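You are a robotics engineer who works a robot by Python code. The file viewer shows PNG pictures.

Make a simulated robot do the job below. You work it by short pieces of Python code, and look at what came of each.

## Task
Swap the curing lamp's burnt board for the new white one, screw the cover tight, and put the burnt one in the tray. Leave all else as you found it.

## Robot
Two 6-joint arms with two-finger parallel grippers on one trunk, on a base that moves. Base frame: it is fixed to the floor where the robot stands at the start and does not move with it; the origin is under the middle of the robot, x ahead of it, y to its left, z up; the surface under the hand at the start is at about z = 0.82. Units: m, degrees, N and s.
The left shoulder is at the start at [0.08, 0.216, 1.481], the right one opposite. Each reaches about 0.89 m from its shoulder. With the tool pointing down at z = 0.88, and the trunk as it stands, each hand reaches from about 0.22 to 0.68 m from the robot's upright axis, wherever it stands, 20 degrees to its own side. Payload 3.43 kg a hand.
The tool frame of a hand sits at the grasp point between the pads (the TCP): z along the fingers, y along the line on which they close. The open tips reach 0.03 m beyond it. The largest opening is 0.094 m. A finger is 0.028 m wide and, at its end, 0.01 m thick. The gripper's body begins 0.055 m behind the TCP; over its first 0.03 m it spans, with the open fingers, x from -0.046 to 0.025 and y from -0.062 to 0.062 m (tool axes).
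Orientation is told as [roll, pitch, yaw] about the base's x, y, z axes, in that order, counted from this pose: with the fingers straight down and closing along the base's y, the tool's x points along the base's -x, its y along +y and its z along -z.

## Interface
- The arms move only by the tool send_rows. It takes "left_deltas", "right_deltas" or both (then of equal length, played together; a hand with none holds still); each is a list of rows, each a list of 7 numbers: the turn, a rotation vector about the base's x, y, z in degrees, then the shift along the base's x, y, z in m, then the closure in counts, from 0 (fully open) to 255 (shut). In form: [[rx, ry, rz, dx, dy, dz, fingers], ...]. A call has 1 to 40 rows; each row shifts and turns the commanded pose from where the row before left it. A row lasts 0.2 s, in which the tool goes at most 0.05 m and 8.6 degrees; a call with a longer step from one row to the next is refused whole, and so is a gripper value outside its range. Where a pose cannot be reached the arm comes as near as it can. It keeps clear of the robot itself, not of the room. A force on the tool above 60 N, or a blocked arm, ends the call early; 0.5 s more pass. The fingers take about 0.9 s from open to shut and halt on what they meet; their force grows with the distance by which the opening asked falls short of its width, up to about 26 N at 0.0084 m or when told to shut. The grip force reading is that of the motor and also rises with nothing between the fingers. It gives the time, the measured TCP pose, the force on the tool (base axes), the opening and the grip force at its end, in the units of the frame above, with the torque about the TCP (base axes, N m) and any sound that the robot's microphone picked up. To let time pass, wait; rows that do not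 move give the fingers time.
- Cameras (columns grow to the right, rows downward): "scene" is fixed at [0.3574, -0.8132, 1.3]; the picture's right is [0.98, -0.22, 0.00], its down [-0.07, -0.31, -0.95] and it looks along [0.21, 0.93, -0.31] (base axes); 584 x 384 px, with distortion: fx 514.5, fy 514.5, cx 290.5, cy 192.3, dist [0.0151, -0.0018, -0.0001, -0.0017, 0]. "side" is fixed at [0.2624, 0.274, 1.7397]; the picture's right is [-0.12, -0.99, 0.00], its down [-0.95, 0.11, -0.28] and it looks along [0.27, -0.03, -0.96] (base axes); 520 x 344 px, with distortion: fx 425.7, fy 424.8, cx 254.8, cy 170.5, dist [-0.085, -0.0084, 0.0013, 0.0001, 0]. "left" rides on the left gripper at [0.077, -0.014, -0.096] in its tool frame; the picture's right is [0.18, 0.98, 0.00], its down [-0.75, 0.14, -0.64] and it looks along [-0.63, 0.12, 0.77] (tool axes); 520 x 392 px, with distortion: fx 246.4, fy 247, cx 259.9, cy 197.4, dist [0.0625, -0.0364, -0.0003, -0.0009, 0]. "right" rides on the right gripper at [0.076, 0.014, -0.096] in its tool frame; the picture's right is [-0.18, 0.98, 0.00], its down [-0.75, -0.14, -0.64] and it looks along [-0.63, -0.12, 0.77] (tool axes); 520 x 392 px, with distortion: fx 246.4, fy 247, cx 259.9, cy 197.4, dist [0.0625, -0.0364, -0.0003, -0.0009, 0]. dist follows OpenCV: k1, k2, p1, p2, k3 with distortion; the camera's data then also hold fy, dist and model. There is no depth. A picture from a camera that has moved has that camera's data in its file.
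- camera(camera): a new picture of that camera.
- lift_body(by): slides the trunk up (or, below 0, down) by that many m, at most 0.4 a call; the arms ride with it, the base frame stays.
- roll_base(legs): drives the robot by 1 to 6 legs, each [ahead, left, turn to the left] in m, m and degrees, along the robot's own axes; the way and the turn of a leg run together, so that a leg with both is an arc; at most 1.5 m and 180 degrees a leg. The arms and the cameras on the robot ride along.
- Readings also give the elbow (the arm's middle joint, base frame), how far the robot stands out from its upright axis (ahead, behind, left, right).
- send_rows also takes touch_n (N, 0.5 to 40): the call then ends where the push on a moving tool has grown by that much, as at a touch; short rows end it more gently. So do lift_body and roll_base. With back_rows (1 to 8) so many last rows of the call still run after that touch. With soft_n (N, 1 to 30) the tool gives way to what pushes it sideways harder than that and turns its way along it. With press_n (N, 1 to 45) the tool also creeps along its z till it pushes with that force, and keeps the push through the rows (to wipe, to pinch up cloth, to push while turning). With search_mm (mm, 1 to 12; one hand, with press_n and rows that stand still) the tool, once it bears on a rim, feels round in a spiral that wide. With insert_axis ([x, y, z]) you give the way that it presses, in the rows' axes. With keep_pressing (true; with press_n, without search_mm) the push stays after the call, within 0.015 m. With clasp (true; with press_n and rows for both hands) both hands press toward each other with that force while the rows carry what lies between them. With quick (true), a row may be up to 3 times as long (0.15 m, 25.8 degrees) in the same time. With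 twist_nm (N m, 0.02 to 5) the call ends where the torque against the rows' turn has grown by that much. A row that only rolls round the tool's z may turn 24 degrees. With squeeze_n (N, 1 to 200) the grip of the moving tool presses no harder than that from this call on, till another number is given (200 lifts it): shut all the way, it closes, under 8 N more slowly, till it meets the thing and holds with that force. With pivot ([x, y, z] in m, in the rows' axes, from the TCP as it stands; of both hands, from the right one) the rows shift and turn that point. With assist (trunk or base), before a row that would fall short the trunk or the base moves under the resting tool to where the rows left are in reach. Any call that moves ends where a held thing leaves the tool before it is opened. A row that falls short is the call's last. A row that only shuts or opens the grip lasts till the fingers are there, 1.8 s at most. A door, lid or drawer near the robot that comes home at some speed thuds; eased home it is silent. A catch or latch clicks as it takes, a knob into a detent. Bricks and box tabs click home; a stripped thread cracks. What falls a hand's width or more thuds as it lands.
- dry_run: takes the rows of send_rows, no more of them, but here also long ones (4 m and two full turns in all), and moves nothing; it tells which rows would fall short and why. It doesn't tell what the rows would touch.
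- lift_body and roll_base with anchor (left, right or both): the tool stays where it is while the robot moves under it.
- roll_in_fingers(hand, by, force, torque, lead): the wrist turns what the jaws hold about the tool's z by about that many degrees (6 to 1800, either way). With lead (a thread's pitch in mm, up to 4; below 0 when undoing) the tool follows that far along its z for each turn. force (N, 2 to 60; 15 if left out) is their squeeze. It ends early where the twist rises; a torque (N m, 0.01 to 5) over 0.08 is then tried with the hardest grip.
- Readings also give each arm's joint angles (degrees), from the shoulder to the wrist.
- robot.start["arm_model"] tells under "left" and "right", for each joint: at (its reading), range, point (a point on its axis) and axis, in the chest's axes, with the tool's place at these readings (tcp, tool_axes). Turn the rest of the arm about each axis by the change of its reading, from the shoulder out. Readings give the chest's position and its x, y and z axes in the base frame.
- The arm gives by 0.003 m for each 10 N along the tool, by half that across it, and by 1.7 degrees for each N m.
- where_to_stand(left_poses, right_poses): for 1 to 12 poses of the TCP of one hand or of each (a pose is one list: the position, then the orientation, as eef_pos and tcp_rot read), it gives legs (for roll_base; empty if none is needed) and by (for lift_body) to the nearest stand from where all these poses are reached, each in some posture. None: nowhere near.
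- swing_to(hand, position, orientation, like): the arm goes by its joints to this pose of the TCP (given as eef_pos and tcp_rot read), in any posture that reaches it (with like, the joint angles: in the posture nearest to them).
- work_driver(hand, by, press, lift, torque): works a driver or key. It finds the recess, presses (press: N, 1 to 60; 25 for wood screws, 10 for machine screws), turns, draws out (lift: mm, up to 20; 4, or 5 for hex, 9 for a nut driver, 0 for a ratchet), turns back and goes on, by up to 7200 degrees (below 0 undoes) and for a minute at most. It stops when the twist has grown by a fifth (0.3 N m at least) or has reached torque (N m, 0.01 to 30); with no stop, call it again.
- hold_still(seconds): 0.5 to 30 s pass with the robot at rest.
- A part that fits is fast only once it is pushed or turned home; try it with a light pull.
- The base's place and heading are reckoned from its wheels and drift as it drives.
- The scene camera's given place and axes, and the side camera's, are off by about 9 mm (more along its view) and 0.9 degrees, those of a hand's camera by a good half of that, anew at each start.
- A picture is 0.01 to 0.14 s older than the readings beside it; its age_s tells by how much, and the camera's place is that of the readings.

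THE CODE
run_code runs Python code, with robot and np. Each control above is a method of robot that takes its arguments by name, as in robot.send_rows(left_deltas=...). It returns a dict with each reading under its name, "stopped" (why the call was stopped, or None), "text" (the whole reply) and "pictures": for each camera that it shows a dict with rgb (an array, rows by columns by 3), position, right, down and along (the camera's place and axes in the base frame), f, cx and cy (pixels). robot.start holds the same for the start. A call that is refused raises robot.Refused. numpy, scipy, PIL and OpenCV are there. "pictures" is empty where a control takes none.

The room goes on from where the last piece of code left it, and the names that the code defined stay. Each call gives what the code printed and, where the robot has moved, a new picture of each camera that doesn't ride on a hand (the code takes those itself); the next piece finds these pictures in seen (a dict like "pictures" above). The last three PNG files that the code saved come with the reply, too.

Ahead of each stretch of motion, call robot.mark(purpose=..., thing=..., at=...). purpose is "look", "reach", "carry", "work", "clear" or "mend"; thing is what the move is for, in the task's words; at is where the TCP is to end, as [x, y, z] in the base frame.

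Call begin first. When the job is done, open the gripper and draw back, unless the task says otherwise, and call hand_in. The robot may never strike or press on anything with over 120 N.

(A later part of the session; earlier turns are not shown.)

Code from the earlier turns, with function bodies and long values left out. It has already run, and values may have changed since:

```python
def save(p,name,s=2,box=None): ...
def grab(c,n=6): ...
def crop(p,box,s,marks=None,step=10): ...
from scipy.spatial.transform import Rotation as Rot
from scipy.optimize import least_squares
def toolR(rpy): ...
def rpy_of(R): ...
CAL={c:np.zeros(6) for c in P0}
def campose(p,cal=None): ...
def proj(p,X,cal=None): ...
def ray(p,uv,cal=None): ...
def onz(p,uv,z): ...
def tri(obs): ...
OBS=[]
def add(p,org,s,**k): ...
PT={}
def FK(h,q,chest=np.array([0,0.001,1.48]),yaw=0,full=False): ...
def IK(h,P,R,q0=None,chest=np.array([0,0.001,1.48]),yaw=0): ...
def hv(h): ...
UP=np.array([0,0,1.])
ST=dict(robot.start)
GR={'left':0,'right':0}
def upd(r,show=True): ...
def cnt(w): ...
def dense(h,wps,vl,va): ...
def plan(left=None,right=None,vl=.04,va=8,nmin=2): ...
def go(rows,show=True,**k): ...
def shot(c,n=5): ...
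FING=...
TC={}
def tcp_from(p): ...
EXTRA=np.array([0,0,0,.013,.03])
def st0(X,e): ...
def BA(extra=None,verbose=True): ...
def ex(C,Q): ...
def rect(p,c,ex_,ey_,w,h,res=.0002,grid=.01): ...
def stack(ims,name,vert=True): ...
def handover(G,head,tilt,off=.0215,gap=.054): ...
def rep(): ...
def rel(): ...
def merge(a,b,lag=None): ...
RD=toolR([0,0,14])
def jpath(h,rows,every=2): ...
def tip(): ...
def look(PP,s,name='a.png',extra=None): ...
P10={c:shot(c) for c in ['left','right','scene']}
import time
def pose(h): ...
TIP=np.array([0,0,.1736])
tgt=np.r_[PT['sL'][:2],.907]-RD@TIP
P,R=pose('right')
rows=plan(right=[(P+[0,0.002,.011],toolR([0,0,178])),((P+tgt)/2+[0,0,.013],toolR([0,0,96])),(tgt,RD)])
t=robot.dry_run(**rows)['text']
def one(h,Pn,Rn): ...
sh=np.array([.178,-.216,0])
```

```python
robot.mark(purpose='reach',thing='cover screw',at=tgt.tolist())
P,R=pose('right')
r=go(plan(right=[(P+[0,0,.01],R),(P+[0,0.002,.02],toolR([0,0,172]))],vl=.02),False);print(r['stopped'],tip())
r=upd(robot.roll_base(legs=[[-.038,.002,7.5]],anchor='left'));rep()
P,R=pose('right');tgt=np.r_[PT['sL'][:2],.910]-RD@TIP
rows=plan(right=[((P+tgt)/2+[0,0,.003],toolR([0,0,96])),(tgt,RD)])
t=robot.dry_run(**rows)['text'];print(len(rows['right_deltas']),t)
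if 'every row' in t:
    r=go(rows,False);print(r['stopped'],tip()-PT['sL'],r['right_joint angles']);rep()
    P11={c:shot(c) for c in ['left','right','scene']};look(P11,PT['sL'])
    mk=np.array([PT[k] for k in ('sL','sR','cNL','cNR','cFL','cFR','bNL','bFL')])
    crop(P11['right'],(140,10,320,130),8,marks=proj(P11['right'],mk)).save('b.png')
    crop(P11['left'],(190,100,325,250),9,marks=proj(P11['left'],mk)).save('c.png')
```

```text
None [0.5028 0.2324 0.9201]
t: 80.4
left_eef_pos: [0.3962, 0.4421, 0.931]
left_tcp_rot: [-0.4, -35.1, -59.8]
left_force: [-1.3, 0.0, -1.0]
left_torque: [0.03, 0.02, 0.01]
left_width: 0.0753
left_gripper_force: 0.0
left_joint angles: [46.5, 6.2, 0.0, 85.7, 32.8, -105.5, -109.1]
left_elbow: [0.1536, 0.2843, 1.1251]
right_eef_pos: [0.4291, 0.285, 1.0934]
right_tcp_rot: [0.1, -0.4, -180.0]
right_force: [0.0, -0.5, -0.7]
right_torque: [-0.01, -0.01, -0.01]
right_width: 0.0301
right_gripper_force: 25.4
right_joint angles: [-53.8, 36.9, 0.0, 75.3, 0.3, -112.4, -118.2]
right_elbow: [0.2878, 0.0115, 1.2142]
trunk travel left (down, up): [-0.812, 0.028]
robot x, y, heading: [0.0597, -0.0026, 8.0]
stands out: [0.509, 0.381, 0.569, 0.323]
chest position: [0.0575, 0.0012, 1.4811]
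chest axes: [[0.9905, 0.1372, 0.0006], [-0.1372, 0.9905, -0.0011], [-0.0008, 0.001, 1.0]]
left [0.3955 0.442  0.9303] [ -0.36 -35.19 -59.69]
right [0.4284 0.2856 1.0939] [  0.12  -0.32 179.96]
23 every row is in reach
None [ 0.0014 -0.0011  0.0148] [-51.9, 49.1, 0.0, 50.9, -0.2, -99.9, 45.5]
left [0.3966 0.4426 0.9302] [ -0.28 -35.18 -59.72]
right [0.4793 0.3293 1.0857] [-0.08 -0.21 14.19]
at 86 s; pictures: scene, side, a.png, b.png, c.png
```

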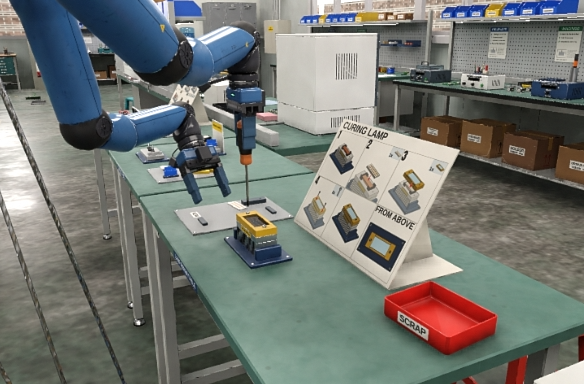

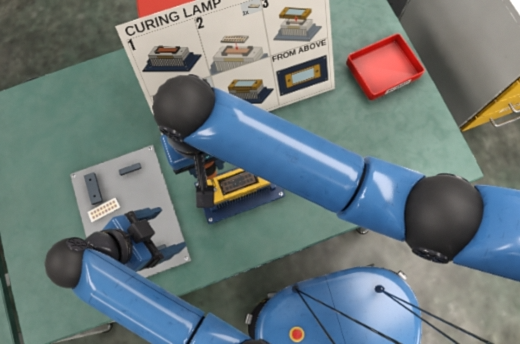

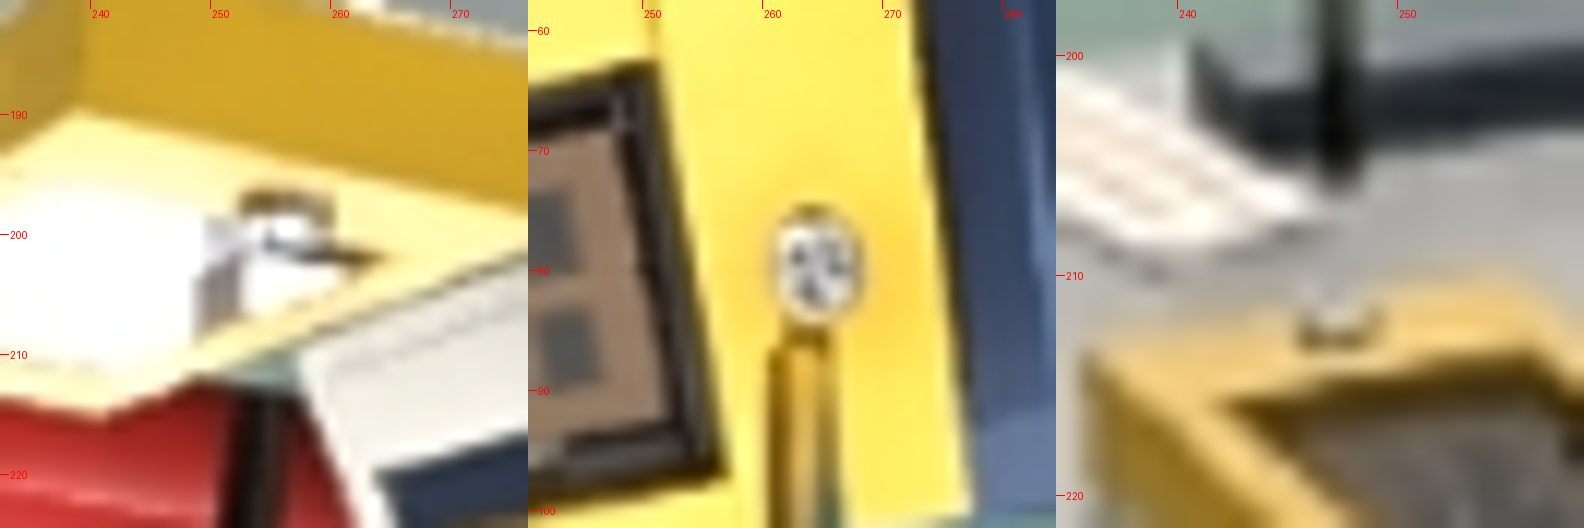

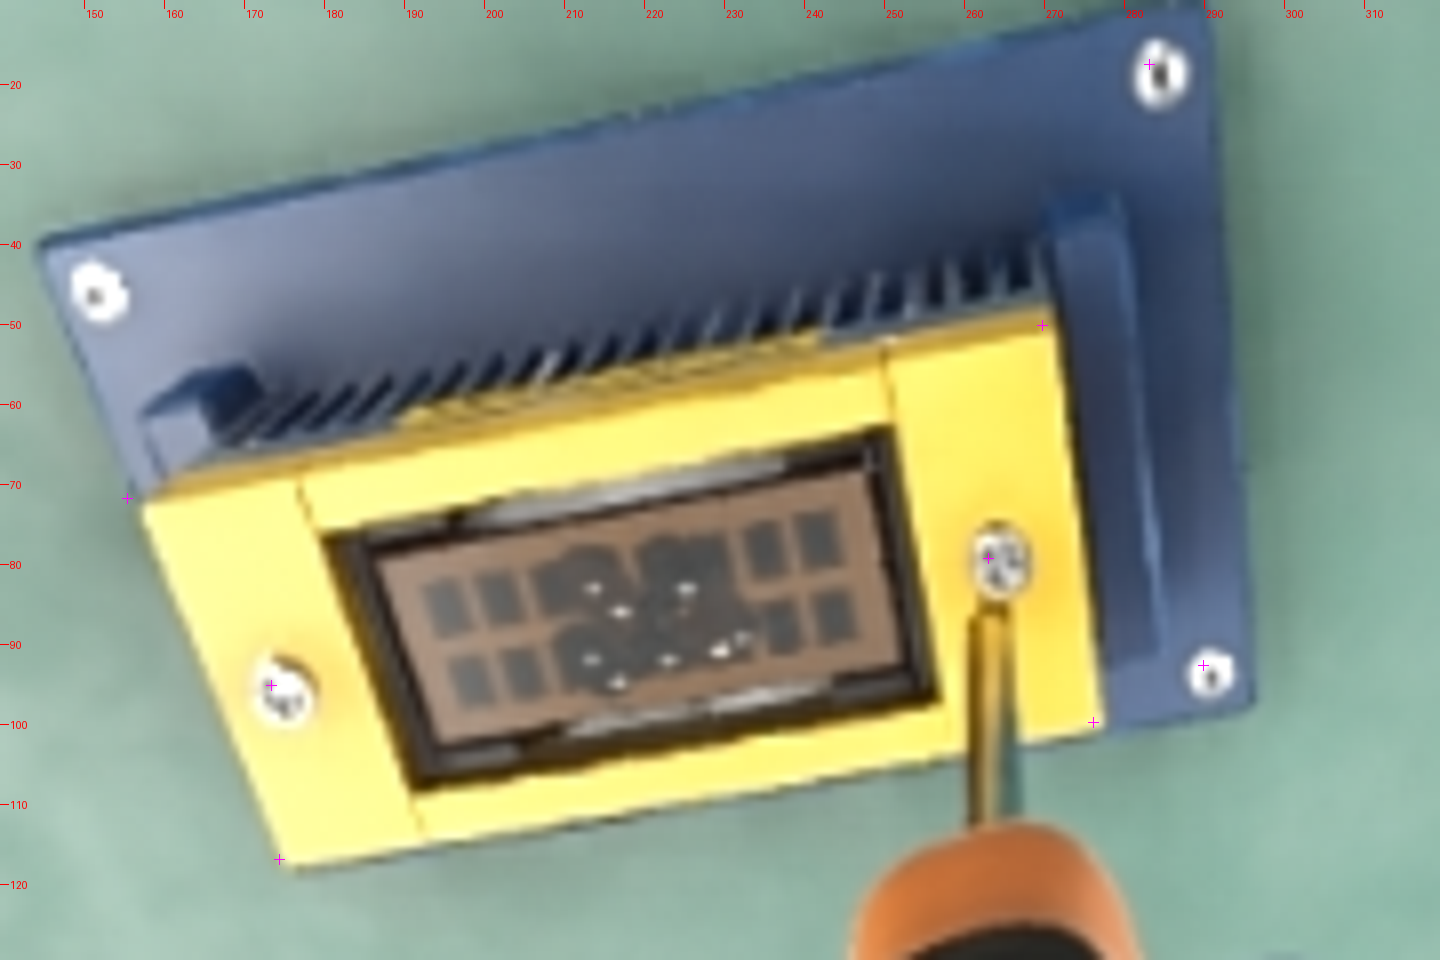

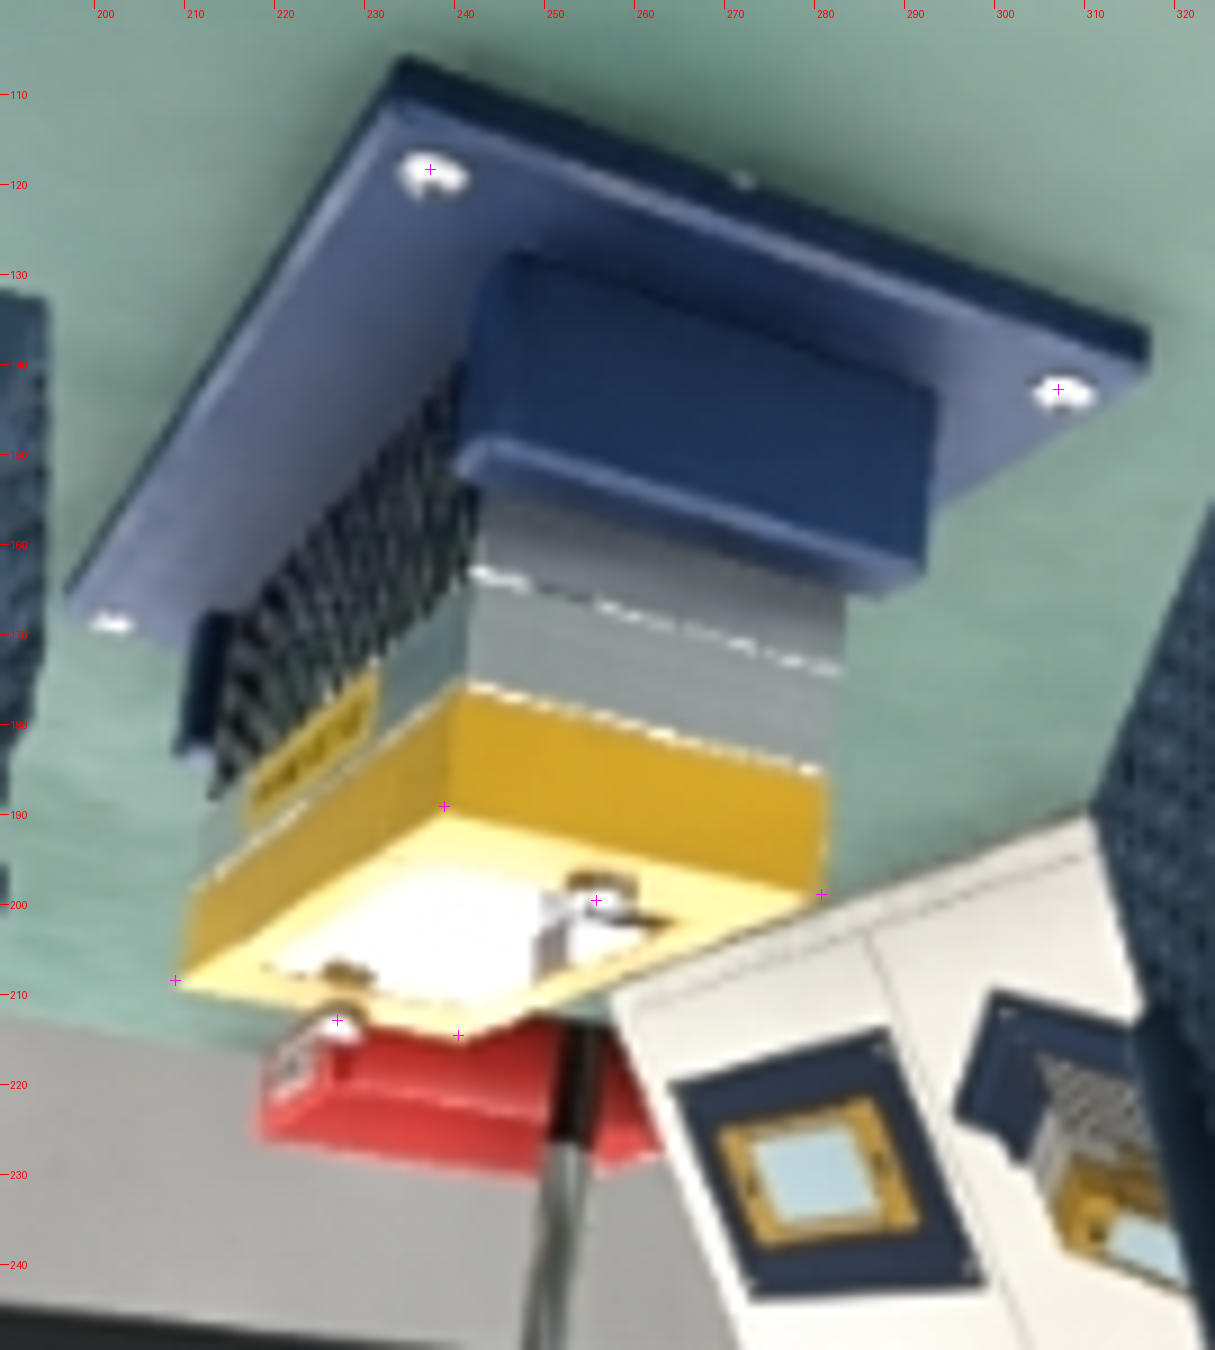

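```python
def reloff(PP,s,D):
    f=lambda x:np.concatenate([proj(PP[c],s+x)-proj(PP[c],s)-(np.array(b)-a) for c,(a,b) in D.items()])
    q=least_squares(f,np.zeros(3),x_scale=.001);print('off',q.x*1000,'res',q.fun.round(1));return q.x
off=reloff(P11,PT['sL'],{'right':((264.5,79.75),(263.0,84.3)),'left':((256.1,200.8),(253.8,212.3)),'scene':((247.2,211.4),(247.3,206.4))})
dl=np.array([0,0,.005])-off
assert np.abs(dl[:2]).max()<.004
r=go({'right_deltas':[[0,0,0,*(dl/2),255]]*2},False);rep()
P12={c:shot(c) for c in ['left','right','scene']};look(P12,PT['sL'])
```

```text
off [ 0.6331 -1.8532 12.9138] res [-0.2 -0.4  0.5  0.2  0.1  0.1]
left [0.3966 0.4426 0.9303] [ -0.28 -35.18 -59.72]
right [0.4787 0.3305 1.0762] [-0.07 -0.17 14.23]
at 86 s; pictures: scene, side, a.png
```

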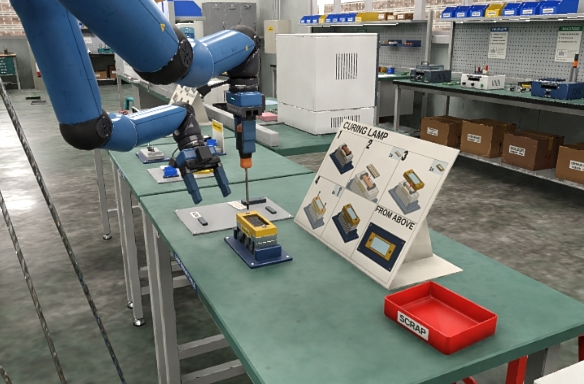

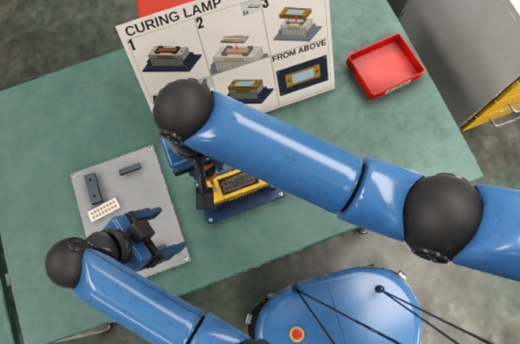

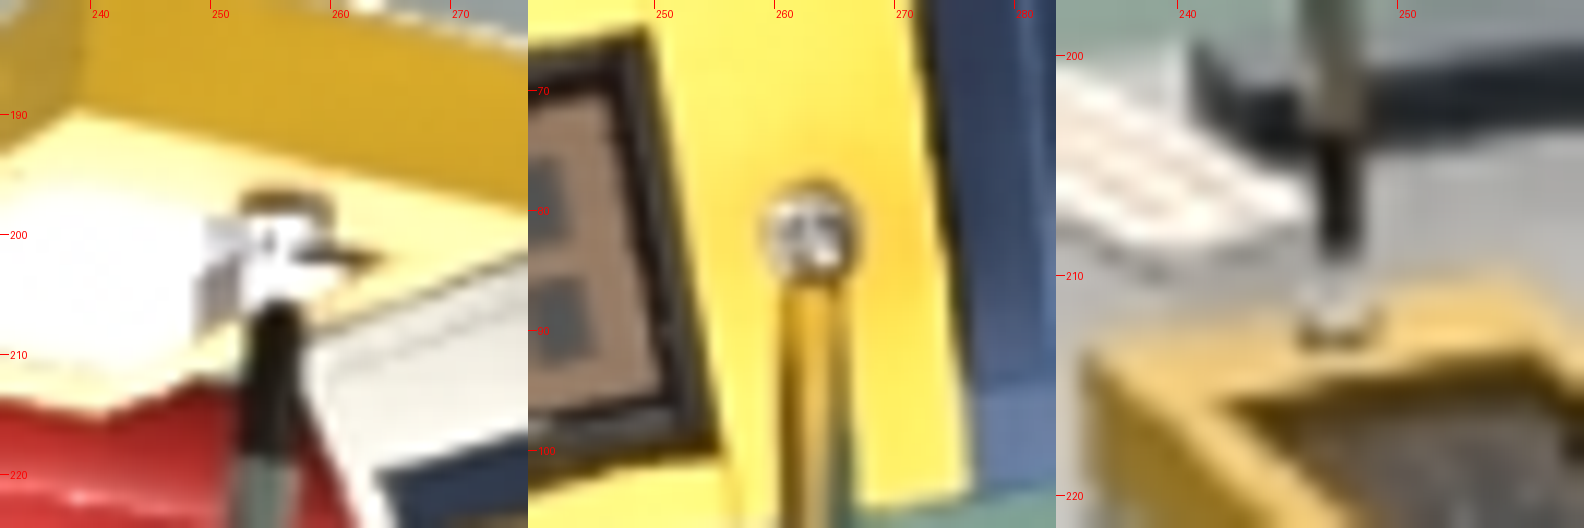

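```python
robot.mark(purpose='work',thing='cover screw',at=[.4787,.3305,1.072])
r=upd(robot.work_driver(hand='right',by=-540,press=10,lift=4));rep();print(tip()-PT['sL'])
P13={c:shot(c) for c in ['left','right','scene']};look(P13,PT['sL'])
```

```text
t: 146.7
left_eef_pos: [0.3969, 0.4436, 0.9304]
left_tcp_rot: [-0.3, -35.1, -59.7]
left_force: [0.1, 0.2, 0.1]
left_torque: [-0.03, -0.01, 0.01]
left_width: 0.0753
left_gripper_force: 0.0
left_joint angles: [46.5, 6.2, 0.0, 85.7, 32.8, -105.5, -109.1]
left_elbow: [0.154, 0.2832, 1.1253]
right_eef_pos: [0.4781, 0.3306, 1.0727]
right_tcp_rot: [0.1, -0.1, -169.5]
right_force: [-0.3, 0.1, -0.7]
right_torque: [0.01, 0.01, 0.01]
right_width: 0.03
right_gripper_force: 25.9
right_joint angles: [-52.0, 49.1, 0.0, 48.6, 0.1, -97.9, -130.6]
right_elbow: [0.3189, 0.0519, 1.2732]
trunk travel left (down, up): [-0.812, 0.028]
robot x, y, heading: [0.0599, -0.0025, 8.0]
stands out: [0.565, 0.381, 0.568, 0.323]
chest position: [0.0573, -0.001, 1.481]
chest axes: [[0.9906, 0.1368, -0.0003], [-0.1368, 0.9906, -0.0002], [0.0002, 0.0003, 1.0]]
turned: -293.0
left [0.3967 0.4424 0.9303] [ -0.28 -35.17 -59.72]
right [0.477  0.33   1.0728] [   0.1    -0.1  -169.51]
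[-0.0018 -0.0006  0.0019]
at 147 s; pictures: scene, side, a.png
```

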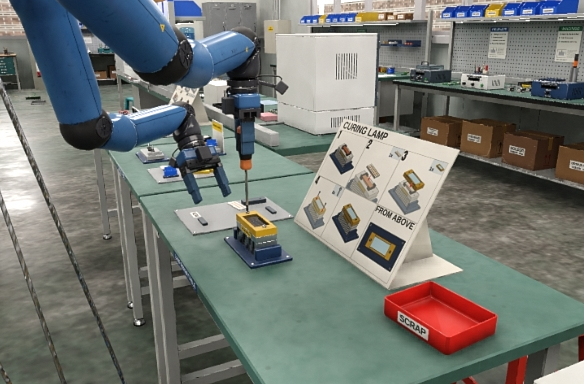

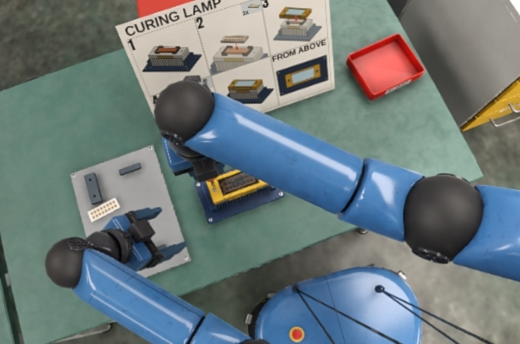

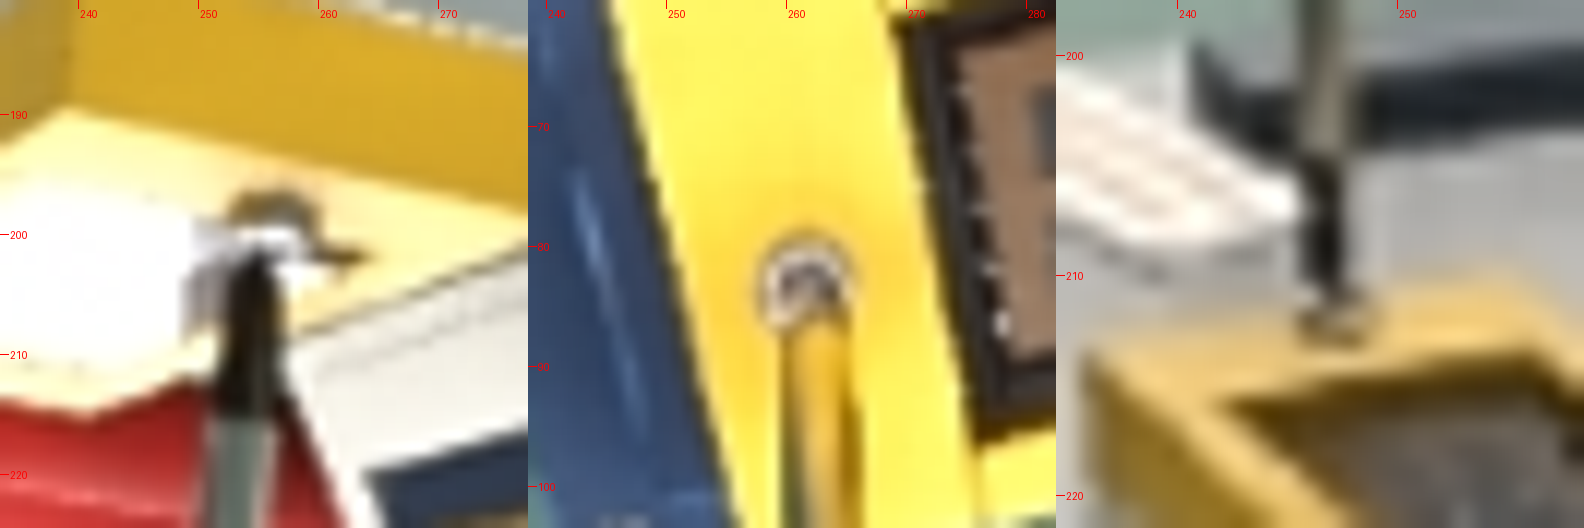

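```python
LAMP_H=13.65
def lean(head,ang): return Rot.from_rotvec(np.cross(hv(head),UP)*ang,degrees=True).as_matrix()
Rpark=lean(-15,55)@toolR([0,0,115]);Ppark=np.array([.60,-.33,1.13]);print(Rpark[:,2])
RL=toolR([0,0,LAMP_H-90])
P,R=pose('right')
ra=plan(right=[(P+[0.002,-.003,.025],R),([.56,.08,1.125],lean(25,22)@toolR([0,0,160])),(Ppark,Rpark)])
la=plan(left=[([.44,.385,.953],toolR([0,-17,-68]),cnt(.04)),(np.r_[PT['sL'][:2],.94],RL,cnt(.018))],vl=.03)
rows=merge(ra,la,lag=8);t=robot.dry_run(**rows)['text'];print(len(ra['right_deltas']),len(rows['left_deltas']),t)
if 'every row' in t:
    robot.mark(purpose='reach',thing='cover screw',at=[.4785,.3303,.924])
    r=go(rows);rep()
    P14={c:shot(c) for c in ['left','scene']}
    mk=np.array([PT[k] for k in ('sL','sR','cNL','cNR','cFL','cFR','bNL','bFL','wNL','wFL','d1','d3','d5')])
    crop(P14['left'],(160,50,360,260),6,marks=proj(P14['left'],mk)).save('a.png')
```

```text
[ 0.7912 -0.212  -0.5736]
20 20 every row is in reach
t: 151.3
left_eef_pos: [0.4798, 0.3287, 0.9394]
left_tcp_rot: [0.0, 0.0, -76.4]
left_force: [-0.8, 0.8, -0.1]
left_torque: [0.04, 0.02, -0.01]
left_width: 0.0173
left_gripper_force: 0.0
left_joint angles: [8.0, 4.8, 0.0, 95.8, 0.0, -100.7, -92.3]
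left_elbow: [0.1708, 0.242, 1.1222]
right_eef_pos: [0.5999, -0.3307, 1.1305]
right_tcp_rot: [-47.2, 31.6, 100.8]
right_force: [0.3, 0.7, -0.6]
right_torque: [0.01, 0.04, 0.02]
right_width: 0.03
right_gripper_force: 26.3
right_joint angles: [25.1, -7.0, 0.0, 128.3, 1.9, -66.7, -131.9]
right_elbow: [0.1558, -0.2032, 1.1142]
left joints allow a turn about the tool's z of: [80.0, -260.0]
right joints allow a turn about the tool's z of: [300.0, -40.0]
trunk travel left (down, up): [-0.812, 0.028]
robot x, y, heading: [0.0599, -0.0025, 8.0]
stands out: [0.53, 0.381, 0.372, 0.46]
chest position: [0.0597, -0.002, 1.4818]
chest axes: [[0.9906, 0.1368, -0.0003], [-0.1368, 0.9906, 0.0001], [0.0003, -0.0001, 1.0]]
left [0.4787 0.3283 0.9399] [ -0.03   0.01 -76.44]
right [ 0.599  -0.3315  1.131 ] [-47.2   31.54 100.75]
at 151 s; pictures: scene, side, a.png
```

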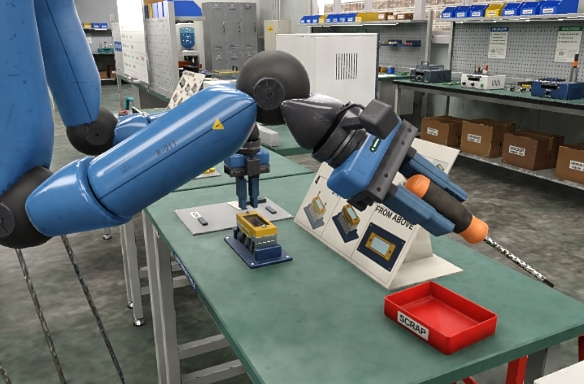

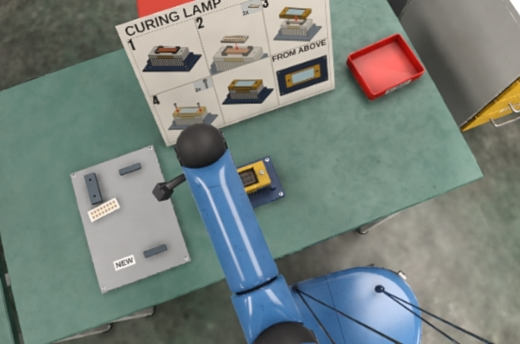

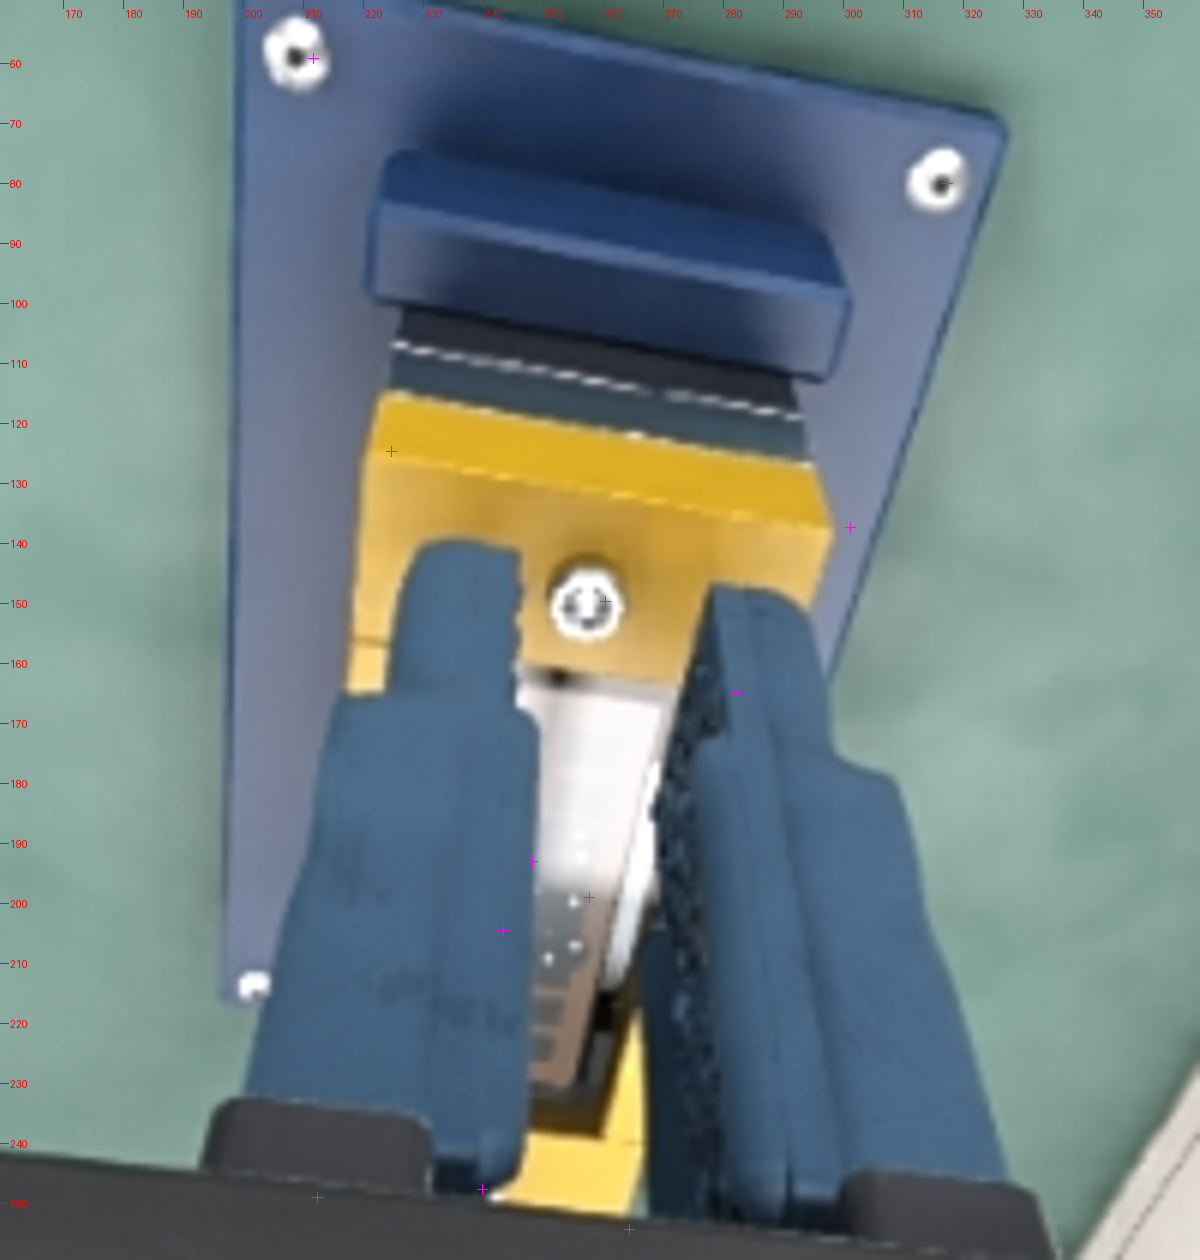

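```python
for PP in (P11,P12,P13,P14):
    for c in PP:
        if c in GR: PP[c]['st2']=True
add(P11['right'],(140,10),8,bNL=(1161,74),bFL=(1211,675),bNR=(98,293),cNL=(1055,333),cFL=(1103,728),cNR=(141,508),cFR=(290,872),wNL=(894,423),wFL=(942,703),wNR=(320,536),wFR=(414,794),sL=(1000,562),d1=(594,587),d2=(620,611),d3=(686,588),d4=(618,682),d5=(668,660))
add(P11['left'],(190,100),9,bNL=(433,179),bFL=(1064,396),bNR=(111,624),cNL=(447,812),cFL=(824,901),cNR=(180,987),cFR=(466,1043),cbNL=(461,686),cbFL=(833,776),sL=(599,911))
add(P14['left'],(160,50),6,bNL=(296,55),bFL=(939,182),cNL=(368,451),cFL=(834,529),cbNL=(381,396),cbFL=(815,468),d3=(574,902),bNR=(254,988))
FC={h:[(a,b*.047,u,v) for a,b,u,v in FING[h]] for h in GR}
FC['left']+=[(1,-.00865,246.2,141.2),(1,.00865,278.2,146.8),(1,-.0285,210.8,134.8),(1,.0285,310.5,152.2),(-1,.0285,297.8,188.2),(1,-.03765,194.8,133.3),(1,.03765,325,154.5),(-1,.03765,311,189)]
FC['right']+=[(1,-.0279,212.3,144.8),(1,.0279,312,128.3),(1,-.015,233.3,141.5),(1,.015,289.5,132)]
EX2=np.r_[EXTRA[:3],0,0,0,.0135,.0295,0]
def picpose(p,e,n):
    q=dict(p);R=Rot.from_rotvec(n[3:]).as_matrix();o=np.array(p['position'])+n[:3]
    s=e[:3] if p.get('st0') else e[3:6] if p.get('st2') else np.zeros(3)
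    Rz=Rot.from_rotvec([0,0,-s[2]]).as_matrix();o=Rz@(o-[s[0],s[1],0]);R=Rz@R
    q['position']=o
    for k in('right','down','along'): q[k]=R@p[k]
    q.pop('st0',None);q.pop('st2',None)
    return q
def BA(extra=None,verbose=()):
    from collections import Counter
    from scipy.sparse import lil_matrix
    cn=Counter(n for n,_,_ in OBS);names=sorted(n for n in cn if cn[n]>1);cams=list(CAL)
    groups={}
    for n,p,uv in OBS:
        if n in names: g=groups.setdefault(id(p),[p,[],[]]); g[1].append(n); g[2].append(uv)
    hp=[g[0] for g in groups.values() if g[0]['cam'] in GR];k0=24+3*len(names)
    x0=np.concatenate([CAL[c] for c in cams]+[PT[n] if n in PT else tri([(p,uv) for m,p,uv in OBS if m==n]) for n in names]+[p.get('nz',np.zeros(6)) for p in hp]+[EX2])
    def un(x): return {c:x[6*i:6*i+6] for i,c in enumerate(cams)},{n:x[24+3*i:27+3*i] for i,n in enumerate(names)},{id(p):x[k0+6*i:k0+6*i+6] for i,p in enumerate(hp)},x[-9:]
    cache={}
    def f(x):
        C,Q,N,e=un(x);r=[]
        for p,ns,uvs in groups.values():
            X=np.array([Q[n] for n in ns]);key=(id(p),X.tobytes(),C[p['cam']].tobytes(),N[id(p)].tobytes() if id(p) in N else 0,e[:6].tobytes())
            if key not in cache:
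                q=picpose(p,e,N[id(p)]) if id(p) in N else p
                cache[key]=((proj(q,X,C[p['cam']])-np.array(uvs))/0.35).ravel()
            r.append(cache[key])
        for n in N.values(): r.append(n/([.0008]*3+[np.radians(.08)]*3))
        for c in cams:
            k=1 if c in('scene','side') else .55
            r.append(C[c][:3]/(np.array([.005,.005,.008])*k)); r.append(C[c][3:]/(np.radians(.55)*k))
        for h in GR:
            F=np.array(FC[h]);r.append(((proj(TC[h],np.c_[F[:,0]*e[6],F[:,1]+np.sign(F[:,1])*e[8],[e[7]]*len(F)],C[h])-F[:,2:])/.8).ravel())
        r.append((e-[0,0,0,0,0,0,.0135,.0297,0])/[.002,.002,.003,.002,.002,.005,.001,.0005,.0005])
        if extra: r.append(np.array(extra(C,Q)))
        return np.concatenate(r)
    s=least_squares(f,x0,x_scale=.001,loss='soft_l1',f_scale=2,max_nfev=12)
    C,Q,N,e=un(s.x);CAL.update(C);PT.update(Q);EX2[:]=e
    for p in hp: p['nz']=N[id(p)]
    sd=np.sqrt(np.diag(np.linalg.inv(s.jac.T@s.jac)));Cs,Qs,_,_=un(sd)
    print('extra',e*1000,'rms',np.sqrt((s.fun**2).mean()))
    for c in cams: print(c,(C[c][:3]*1000).round(1),np.degrees(C[c][3:]).round(2),'sd',(Cs[c][:3]*1000).round(1),np.degrees(Cs[c][3:]).round(2))
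    for n in verbose: print(n,Q[n],(Qs[n]*1000).round(1),[(p['cam'][:2],round(float(np.linalg.norm(proj(fix(p),Q[n])-uv)),1)) for m,p,uv in OBS if m==n])
def fix(p): return picpose(p,EX2,p.get('nz',np.zeros(6))) if p['cam'] in GR else p
def W(X): return st0(np.array(X,float),EX2[3:6])   # model frame -> the robot's present reckoning
_shot=shot
def shot(c,n=5):
    p=_shot(c,n)
    if c in GR: p['st2']=True
    return p
t0=time.time();BA(ex,['bNL','bNR','bFR','bFL','cNL','cNR','cFR','cFL','cbNL','sL','sR','d1','d3','d5','pFR','sp2','lN1','lF4','hN']);print(time.time()-t0)
q=fix(P14['left']);P,R=tcp_from(q);print(P,rpy_of(R),P14['left']['nz']*1000)
s_=onz(q,(160+587/6-.5,50+606/6-.5),PT['sL'][2]+.0003);print(s_,R.T@(s_-P))
```

```text
extra [ 0.988   0.5559 -1.9451  0.1268  0.024   1.4891 13.5872 29.7495  0.8383] rms 1.3875688096287822
scene [-10.6  -3.9  -2.1] [ 0.83 -0.83  0.29] sd [2.1 2.5 3.2] [0.12 0.1  0.16]
side [ 2.  -0.2 -0.1] [ 0.28 -0.02  0.12] sd [2.6 3.2 1.6] [0.2  0.16 0.09]
left [ 0.3 -0.9 -5.5] [-0.15  0.46  0.45] sd [0.3 0.4 0.7] [0.08 0.08 0.08]
right [-3.4  2.9 -3.3] [-0.01  0.2  -0.38] sd [0.3 0.4 0.7] [0.09 0.09 0.08]
bNL [0.4297 0.35   0.8288] [0.5 0.5 0.6] [('si', 0.1), ('le', 0.1), ('sc', 0.2), ('le', 0.2), ('le', 0.3), ('ri', 0.2), ('le', 0.1), ('le', 0.1)]
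bNR [0.4686 0.1906 0.8286] [0.5 0.4 0.6] [('si', 0.2), ('ri', 0.6), ('sc', 0.2), ('ri', 0.1), ('ri', 0.4), ('le', 0.4), ('ri', 0.2), ('ri', 0.1), ('le', 0.1), ('le', 0.9)]
bFR [0.55   0.2107 0.8287] [0.5 0.5 0.6] [('si', 0.2), ('ri', 0.2), ('sc', 0.4), ('ri', 0.4), ('ri', 0.5), ('ri', 0.0), ('ri', 0.3)]
bFL [0.5112 0.3701 0.8287] [0.5 0.5 0.6] [('si', 0.0), ('le', 0.0), ('le', 0.1), ('ri', 0.2), ('le', 0.1), ('le', 0.1)]
cNL [0.4513 0.3347 0.8934] [0.5 0.4 0.6] [('si', 0.3), ('le', 0.2), ('sc', 0.3), ('le', 0.2), ('ri', 0.4), ('le', 0.2), ('ri', 0.3), ('le', 0.2), ('le', 0.2)]
cNR [0.4808 0.2142 0.8935] [0.4 0.4 0.6] [('si', 0.3), ('ri', 0.3), ('sc', 0.3), ('ri', 0.1), ('le', 0.2), ('ri', 0.2), ('le', 0.1)]
cFR [0.5292 0.2262 0.8938] [0.5 0.4 0.6] [('si', 0.3), ('ri', 0.3), ('le', 0.3), ('sc', 0.3), ('ri', 0.3), ('ri', 0.3), ('le', 0.2), ('ri', 0.5), ('le', 0.3)]
cFL [0.4995 0.3466 0.8936] [0.5 0.5 0.6] [('si', 0.1), ('sc', 0.5), ('le', 0.5), ('ri', 0.6), ('le', 0.1), ('ri', 0.2), ('le', 0.1), ('le', 0.2)]
cbNL [0.4513 0.3344 0.8779] [0.5 0.5 0.6] [('le', 0.4), ('le', 0.2), ('le', 0.2), ('le', 0.1), ('le', 0.3)]
sL [0.4778 0.3298 0.8974] [0.5 0.5 0.6] [('si', 0.3), ('sc', 0.3), ('le', 0.1), ('ri', 0.1), ('le', 0.3), ('ri', 0.3), ('ri', 0.2), ('le', 0.2)]
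sR [0.5022 0.2305 0.8973] [0.4 0.4 0.6] [('si', 0.5), ('ri', 0.1), ('le', 0.2), ('sc', 0.1), ('ri', 0.4), ('ri', 0.2), ('le', 0.4), ('ri', 0.1)]
d1 [0.4878 0.2735 0.8889] [0.5 0.4 0.6] [('ri', 0.2), ('ri', 0.1), ('le', 0.3), ('le', 0.1), ('ri', 0.4)]
d3 [0.4869 0.2863 0.8892] [0.5 0.4 0.6] [('ri', 0.3), ('ri', 0.3), ('le', 0.0), ('le', 0.3), ('ri', 0.5), ('le', 11.0)]
d5 [0.4963 0.2836 0.889 ] [0.5 0.4 0.6] [('ri', 0.3), ('ri', 0.2), ('le', 0.4), ('le', 0.2), ('ri', 0.1)]
pFR [0.6097 0.4723 0.8264] [0.8 0.6 0.7] [('le', 0.6), ('si', 0.3), ('sc', 0.5), ('le', 0.4), ('ri', 0.3), ('le', 0.3)]
sp2 [0.5332 0.0518 0.8201] [0.5 0.5 0.7] [('ri', 0.1), ('ri', 0.3), ('le', 0.5), ('ri', 0.2), ('ri', 0.4), ('ri', 0.2), ('ri', 0.1)]
lN1 [0.4843 0.555  0.831 ] [1.2 1.1 2.2] [('le', 0.0), ('le', 0.0)]
lF4 [0.4846 0.5798 0.8317] [1.2 1.2 2.2] [('le', 0.0), ('le', 0.0)]
hN [0.51   0.5992 0.8373] [1.  1.1 1.3] [('le', 0.1), ('le', 0.0), ('sc', 0.1)]
1.5916438102722168
[0.4793 0.3275 0.9392] [ -0.0033   0.0275 -76.5403] [ 1.3037  0.3603 -1.2941  0.1729 -0.8993  0.5561]
[0.4779 0.3298 0.8977] [ 0.0025 -0.0008  0.0415]
at 151 s; pictures: none, as the robot has not moved
```

```python
OBS[:]=[o for o in OBS if not(o[1] is P14['left'] and o[0]=='d3')]
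BA(ex,['sL','sR','cNL'])
q=fix(P14['left']);P,R=tcp_from(q);s_=onz(q,(160+587/6-.5,50+606/6-.5),PT['sL'][2]+.0003);dxy=(s_-P)[:2];gap=P[2]-.03-PT['cNL'][2];print(dxy,gap)
g=GR['left'];P_a=pose('left')[0]
rows={'left_deltas':[[0,0,0,*(dxy*f),-(gap-.002)*k,g] for f,k in((.5,.35),(.4,.4),(.1,.25))]+[[0,0,0,0,0,-.0006,g]]*7+[[0,0,0,0,0,.001,g]]}
r=go(rows,touch_n=2,back_rows=1);print(pose('left')[0]-P_a)
P15={c:shot(c) for c in ['left','scene']}
axm=proj(TC['left'],np.array([[0,0,.026],[0,0,.03]]))
stack([crop(P15['left'],(200,110,320,220),8,marks=axm),crop(P15['scene'],(230,190,270,230),20)],'a.png',False)
```

```text
extra [ 0.9949  0.5917 -2.0051 -0.0306  0.1751  0.9186 13.5942 29.756   0.8536] rms 0.5794526478462988
scene [-10.7  -4.1  -2.3] [ 0.82 -0.83  0.28] sd [2.1 2.5 3.2] [0.12 0.1  0.16]
side [ 2.1 -0.1 -0.2] [ 0.28 -0.02  0.12] sd [2.6 3.2 1.6] [0.2  0.16 0.09]
left [ 0.3 -0.9 -5.6] [-0.16  0.47  0.44] sd [0.3 0.4 0.7] [0.08 0.08 0.08]
right [-3.4  2.9 -3.4] [-0.02  0.2  -0.38] sd [0.3 0.4 0.7] [0.09 0.09 0.08]
sL [0.4778 0.3298 0.8974] [0.5 0.5 0.6] [('si', 0.3), ('sc', 0.3), ('le', 0.1), ('ri', 0.1), ('le', 0.3), ('ri', 0.3), ('ri', 0.2), ('le', 0.2)]
sR [0.5022 0.2306 0.8973] [0.4 0.4 0.6] [('si', 0.5), ('ri', 0.1), ('le', 0.2), ('sc', 0.1), ('ri', 0.4), ('ri', 0.2), ('le', 0.4), ('ri', 0.1)]
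cNL [0.4513 0.3347 0.8933] [0.5 0.4 0.6] [('si', 0.3), ('le', 0.2), ('sc', 0.3), ('le', 0.2), ('ri', 0.3), ('le', 0.2), ('ri', 0.3), ('le', 0.3), ('le', 0.0)]
[-0.0013  0.002 ] 0.01629953246783311
t: 153.8
left_eef_pos: [0.4775, 0.3289, 0.9241]
left_tcp_rot: [0.0, 0.0, -76.4]
left_force: [-0.8, 1.1, 0.7]
left_torque: [-0.01, 0.0, 0.02]
left_width: 0.0173
left_gripper_force: 0.1
left_joint angles: [8.5, 4.4, 0.0, 93.8, 0.0, -98.2, -92.8]
left_elbow: [0.169, 0.2419, 1.1194]
right_eef_pos: [0.5976, -0.331, 1.1292]
right_tcp_rot: [-47.7, 31.7, 100.5]
right_force: [-0.2, 0.2, -1.4]
right_torque: [-0.01, 0.03, 0.02]
right_width: 0.03
right_gripper_force: 25.7
right_joint angles: [25.1, -7.4, 0.0, 128.3, 2.0, -65.9, -131.9]
right_elbow: [0.1586, -0.2027, 1.1127]
left joints allow a turn about the tool's z of: [80.0, -260.0]
a touch in row 7; it went on from row 11
trunk travel left (down, up): [-0.812, 0.028]
robot x, y, heading: [0.0599, -0.0025, 8.0]
stands out: [0.53, 0.381, 0.375, 0.459]
chest position: [0.0597, -0.002, 1.4818]
chest axes: [[0.9906, 0.1367, -0.0004], [-0.1367, 0.9906, 0.0001], [0.0004, 0.0, 1.0]]
[-0.0014  0.0015 -0.0162]
at 154 s; pictures: scene, side, a.png
```

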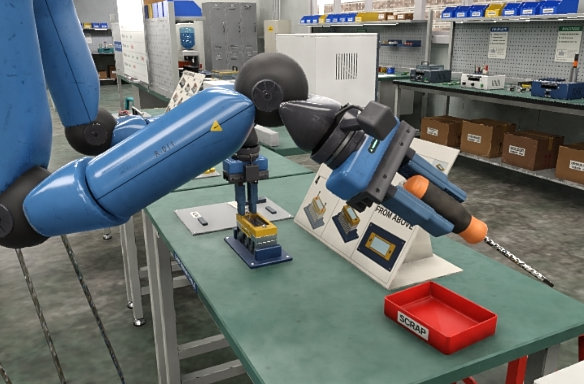

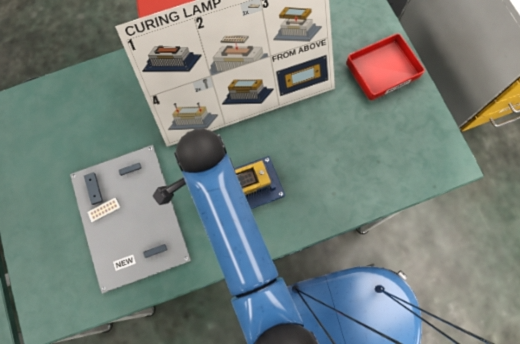

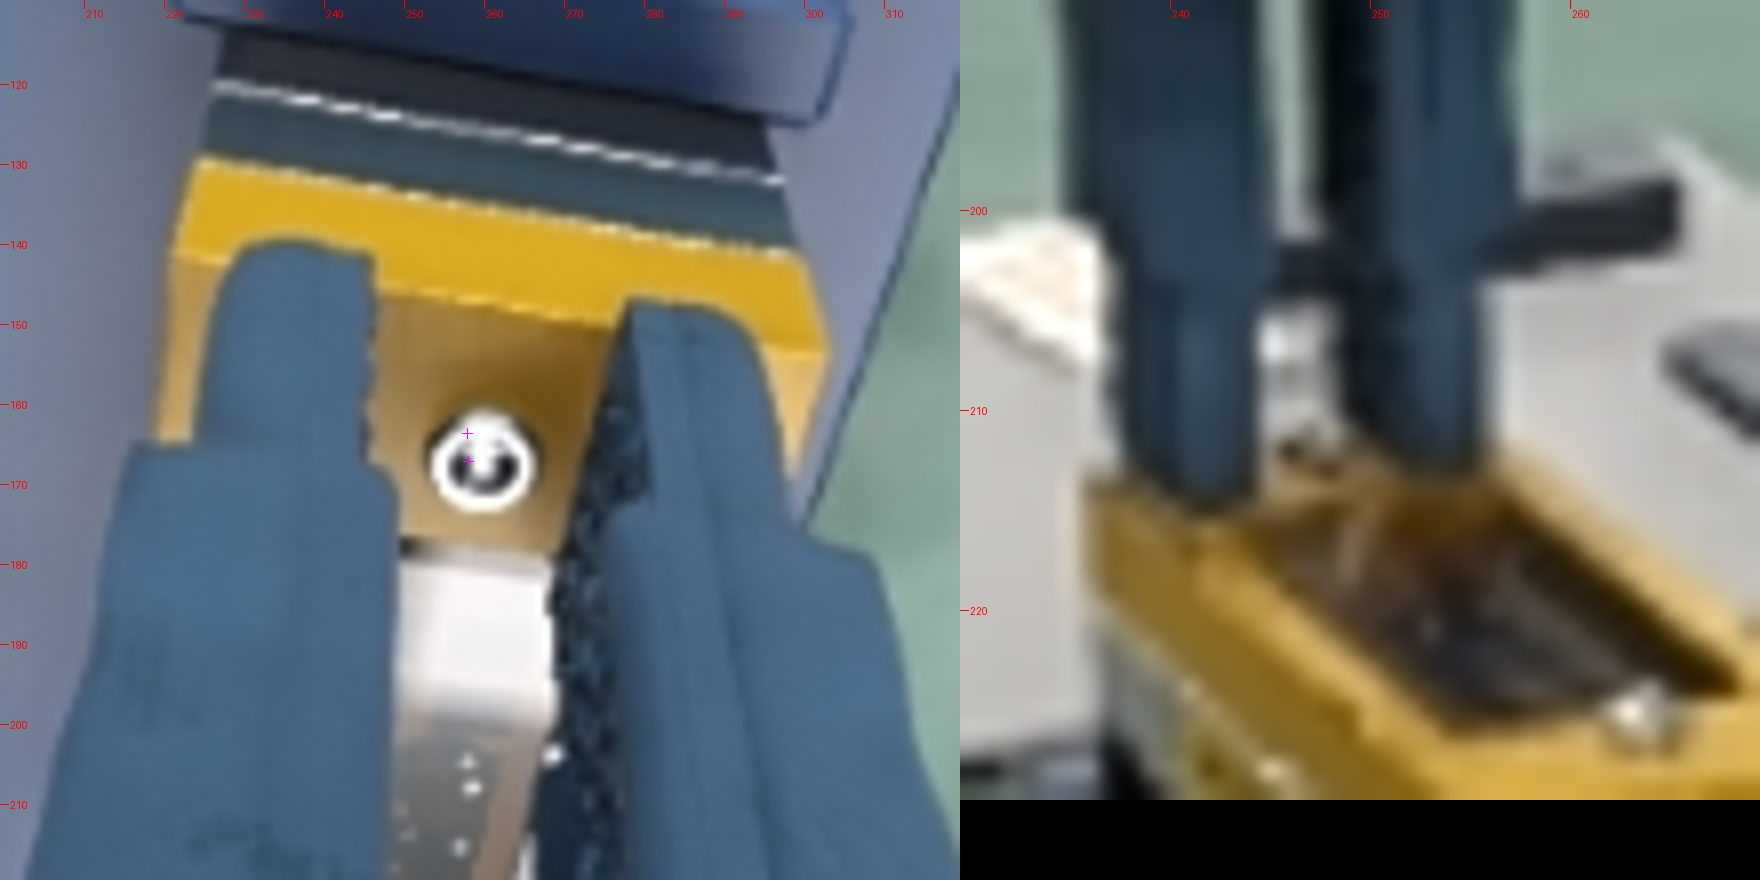

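```python
dl=hv(LAMP_H)*.001+[0,0,.0003]
r=go({'left_deltas':[[0,0,0,*dl,g]]},False);P_a=pose('left')[0];print(P_a)
P16=shot('left',3)
robot.mark(purpose='work',thing='cover screw',at=P_a.tolist())
r=upd(robot.roll_in_fingers(hand='left',by=-1800,lead=-.7,force=15));print(pose('left')[0]-P_a)
P17={c:shot(c) for c in ['left','scene']}
stack([crop(P16,(220,120,300,210),7,marks=axm),crop(P17['left'],(220,120,300,210),7,marks=axm),crop(P17['scene'],(230,190,270,230),14)],'a.png',False)
```

```text
[0.4785 0.3311 0.9254]
t: 199.1
left_eef_pos: [0.4803, 0.3302, 0.9337]
left_tcp_rot: [0.4, -0.3, 164.8]
left_force: [-0.2, 0.3, 1.4]
left_torque: [0.02, -0.03, -0.01]
left_width: 0.0079
left_gripper_force: 19.1
left_joint angles: [8.4, 4.9, 0.0, 94.5, 0.1, -99.8, 148.6]
left_elbow: [0.1725, 0.2433, 1.1241]
right_eef_pos: [0.5974, -0.331, 1.1293]
right_tcp_rot: [-47.7, 31.7, 100.5]
right_force: [1.0, -1.0, -2.3]
right_torque: [0.01, 0.04, -0.03]
right_width: 0.0301
right_gripper_force: 25.5
right_joint angles: [25.1, -7.4, 0.0, 128.3, 2.0, -65.9, -131.9]
right_elbow: [0.1586, -0.2027, 1.1127]
trunk travel left (down, up): [-0.812, 0.028]
robot x, y, heading: [0.0599, -0.0025, 8.0]
stands out: [0.564, 0.381, 0.326, 0.459]
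chest position: [0.0594, -0.002, 1.4818]
chest axes: [[0.9906, 0.1368, -0.0002], [-0.1368, 0.9906, 0.0001], [0.0002, -0.0001, 1.0]]
fingers rolled: -1140.0
strokes: 7
stopped: it has come off its thread and is still held
[ 0.0008 -0.0011  0.0077]
at 199 s; pictures: scene, side, a.png
```

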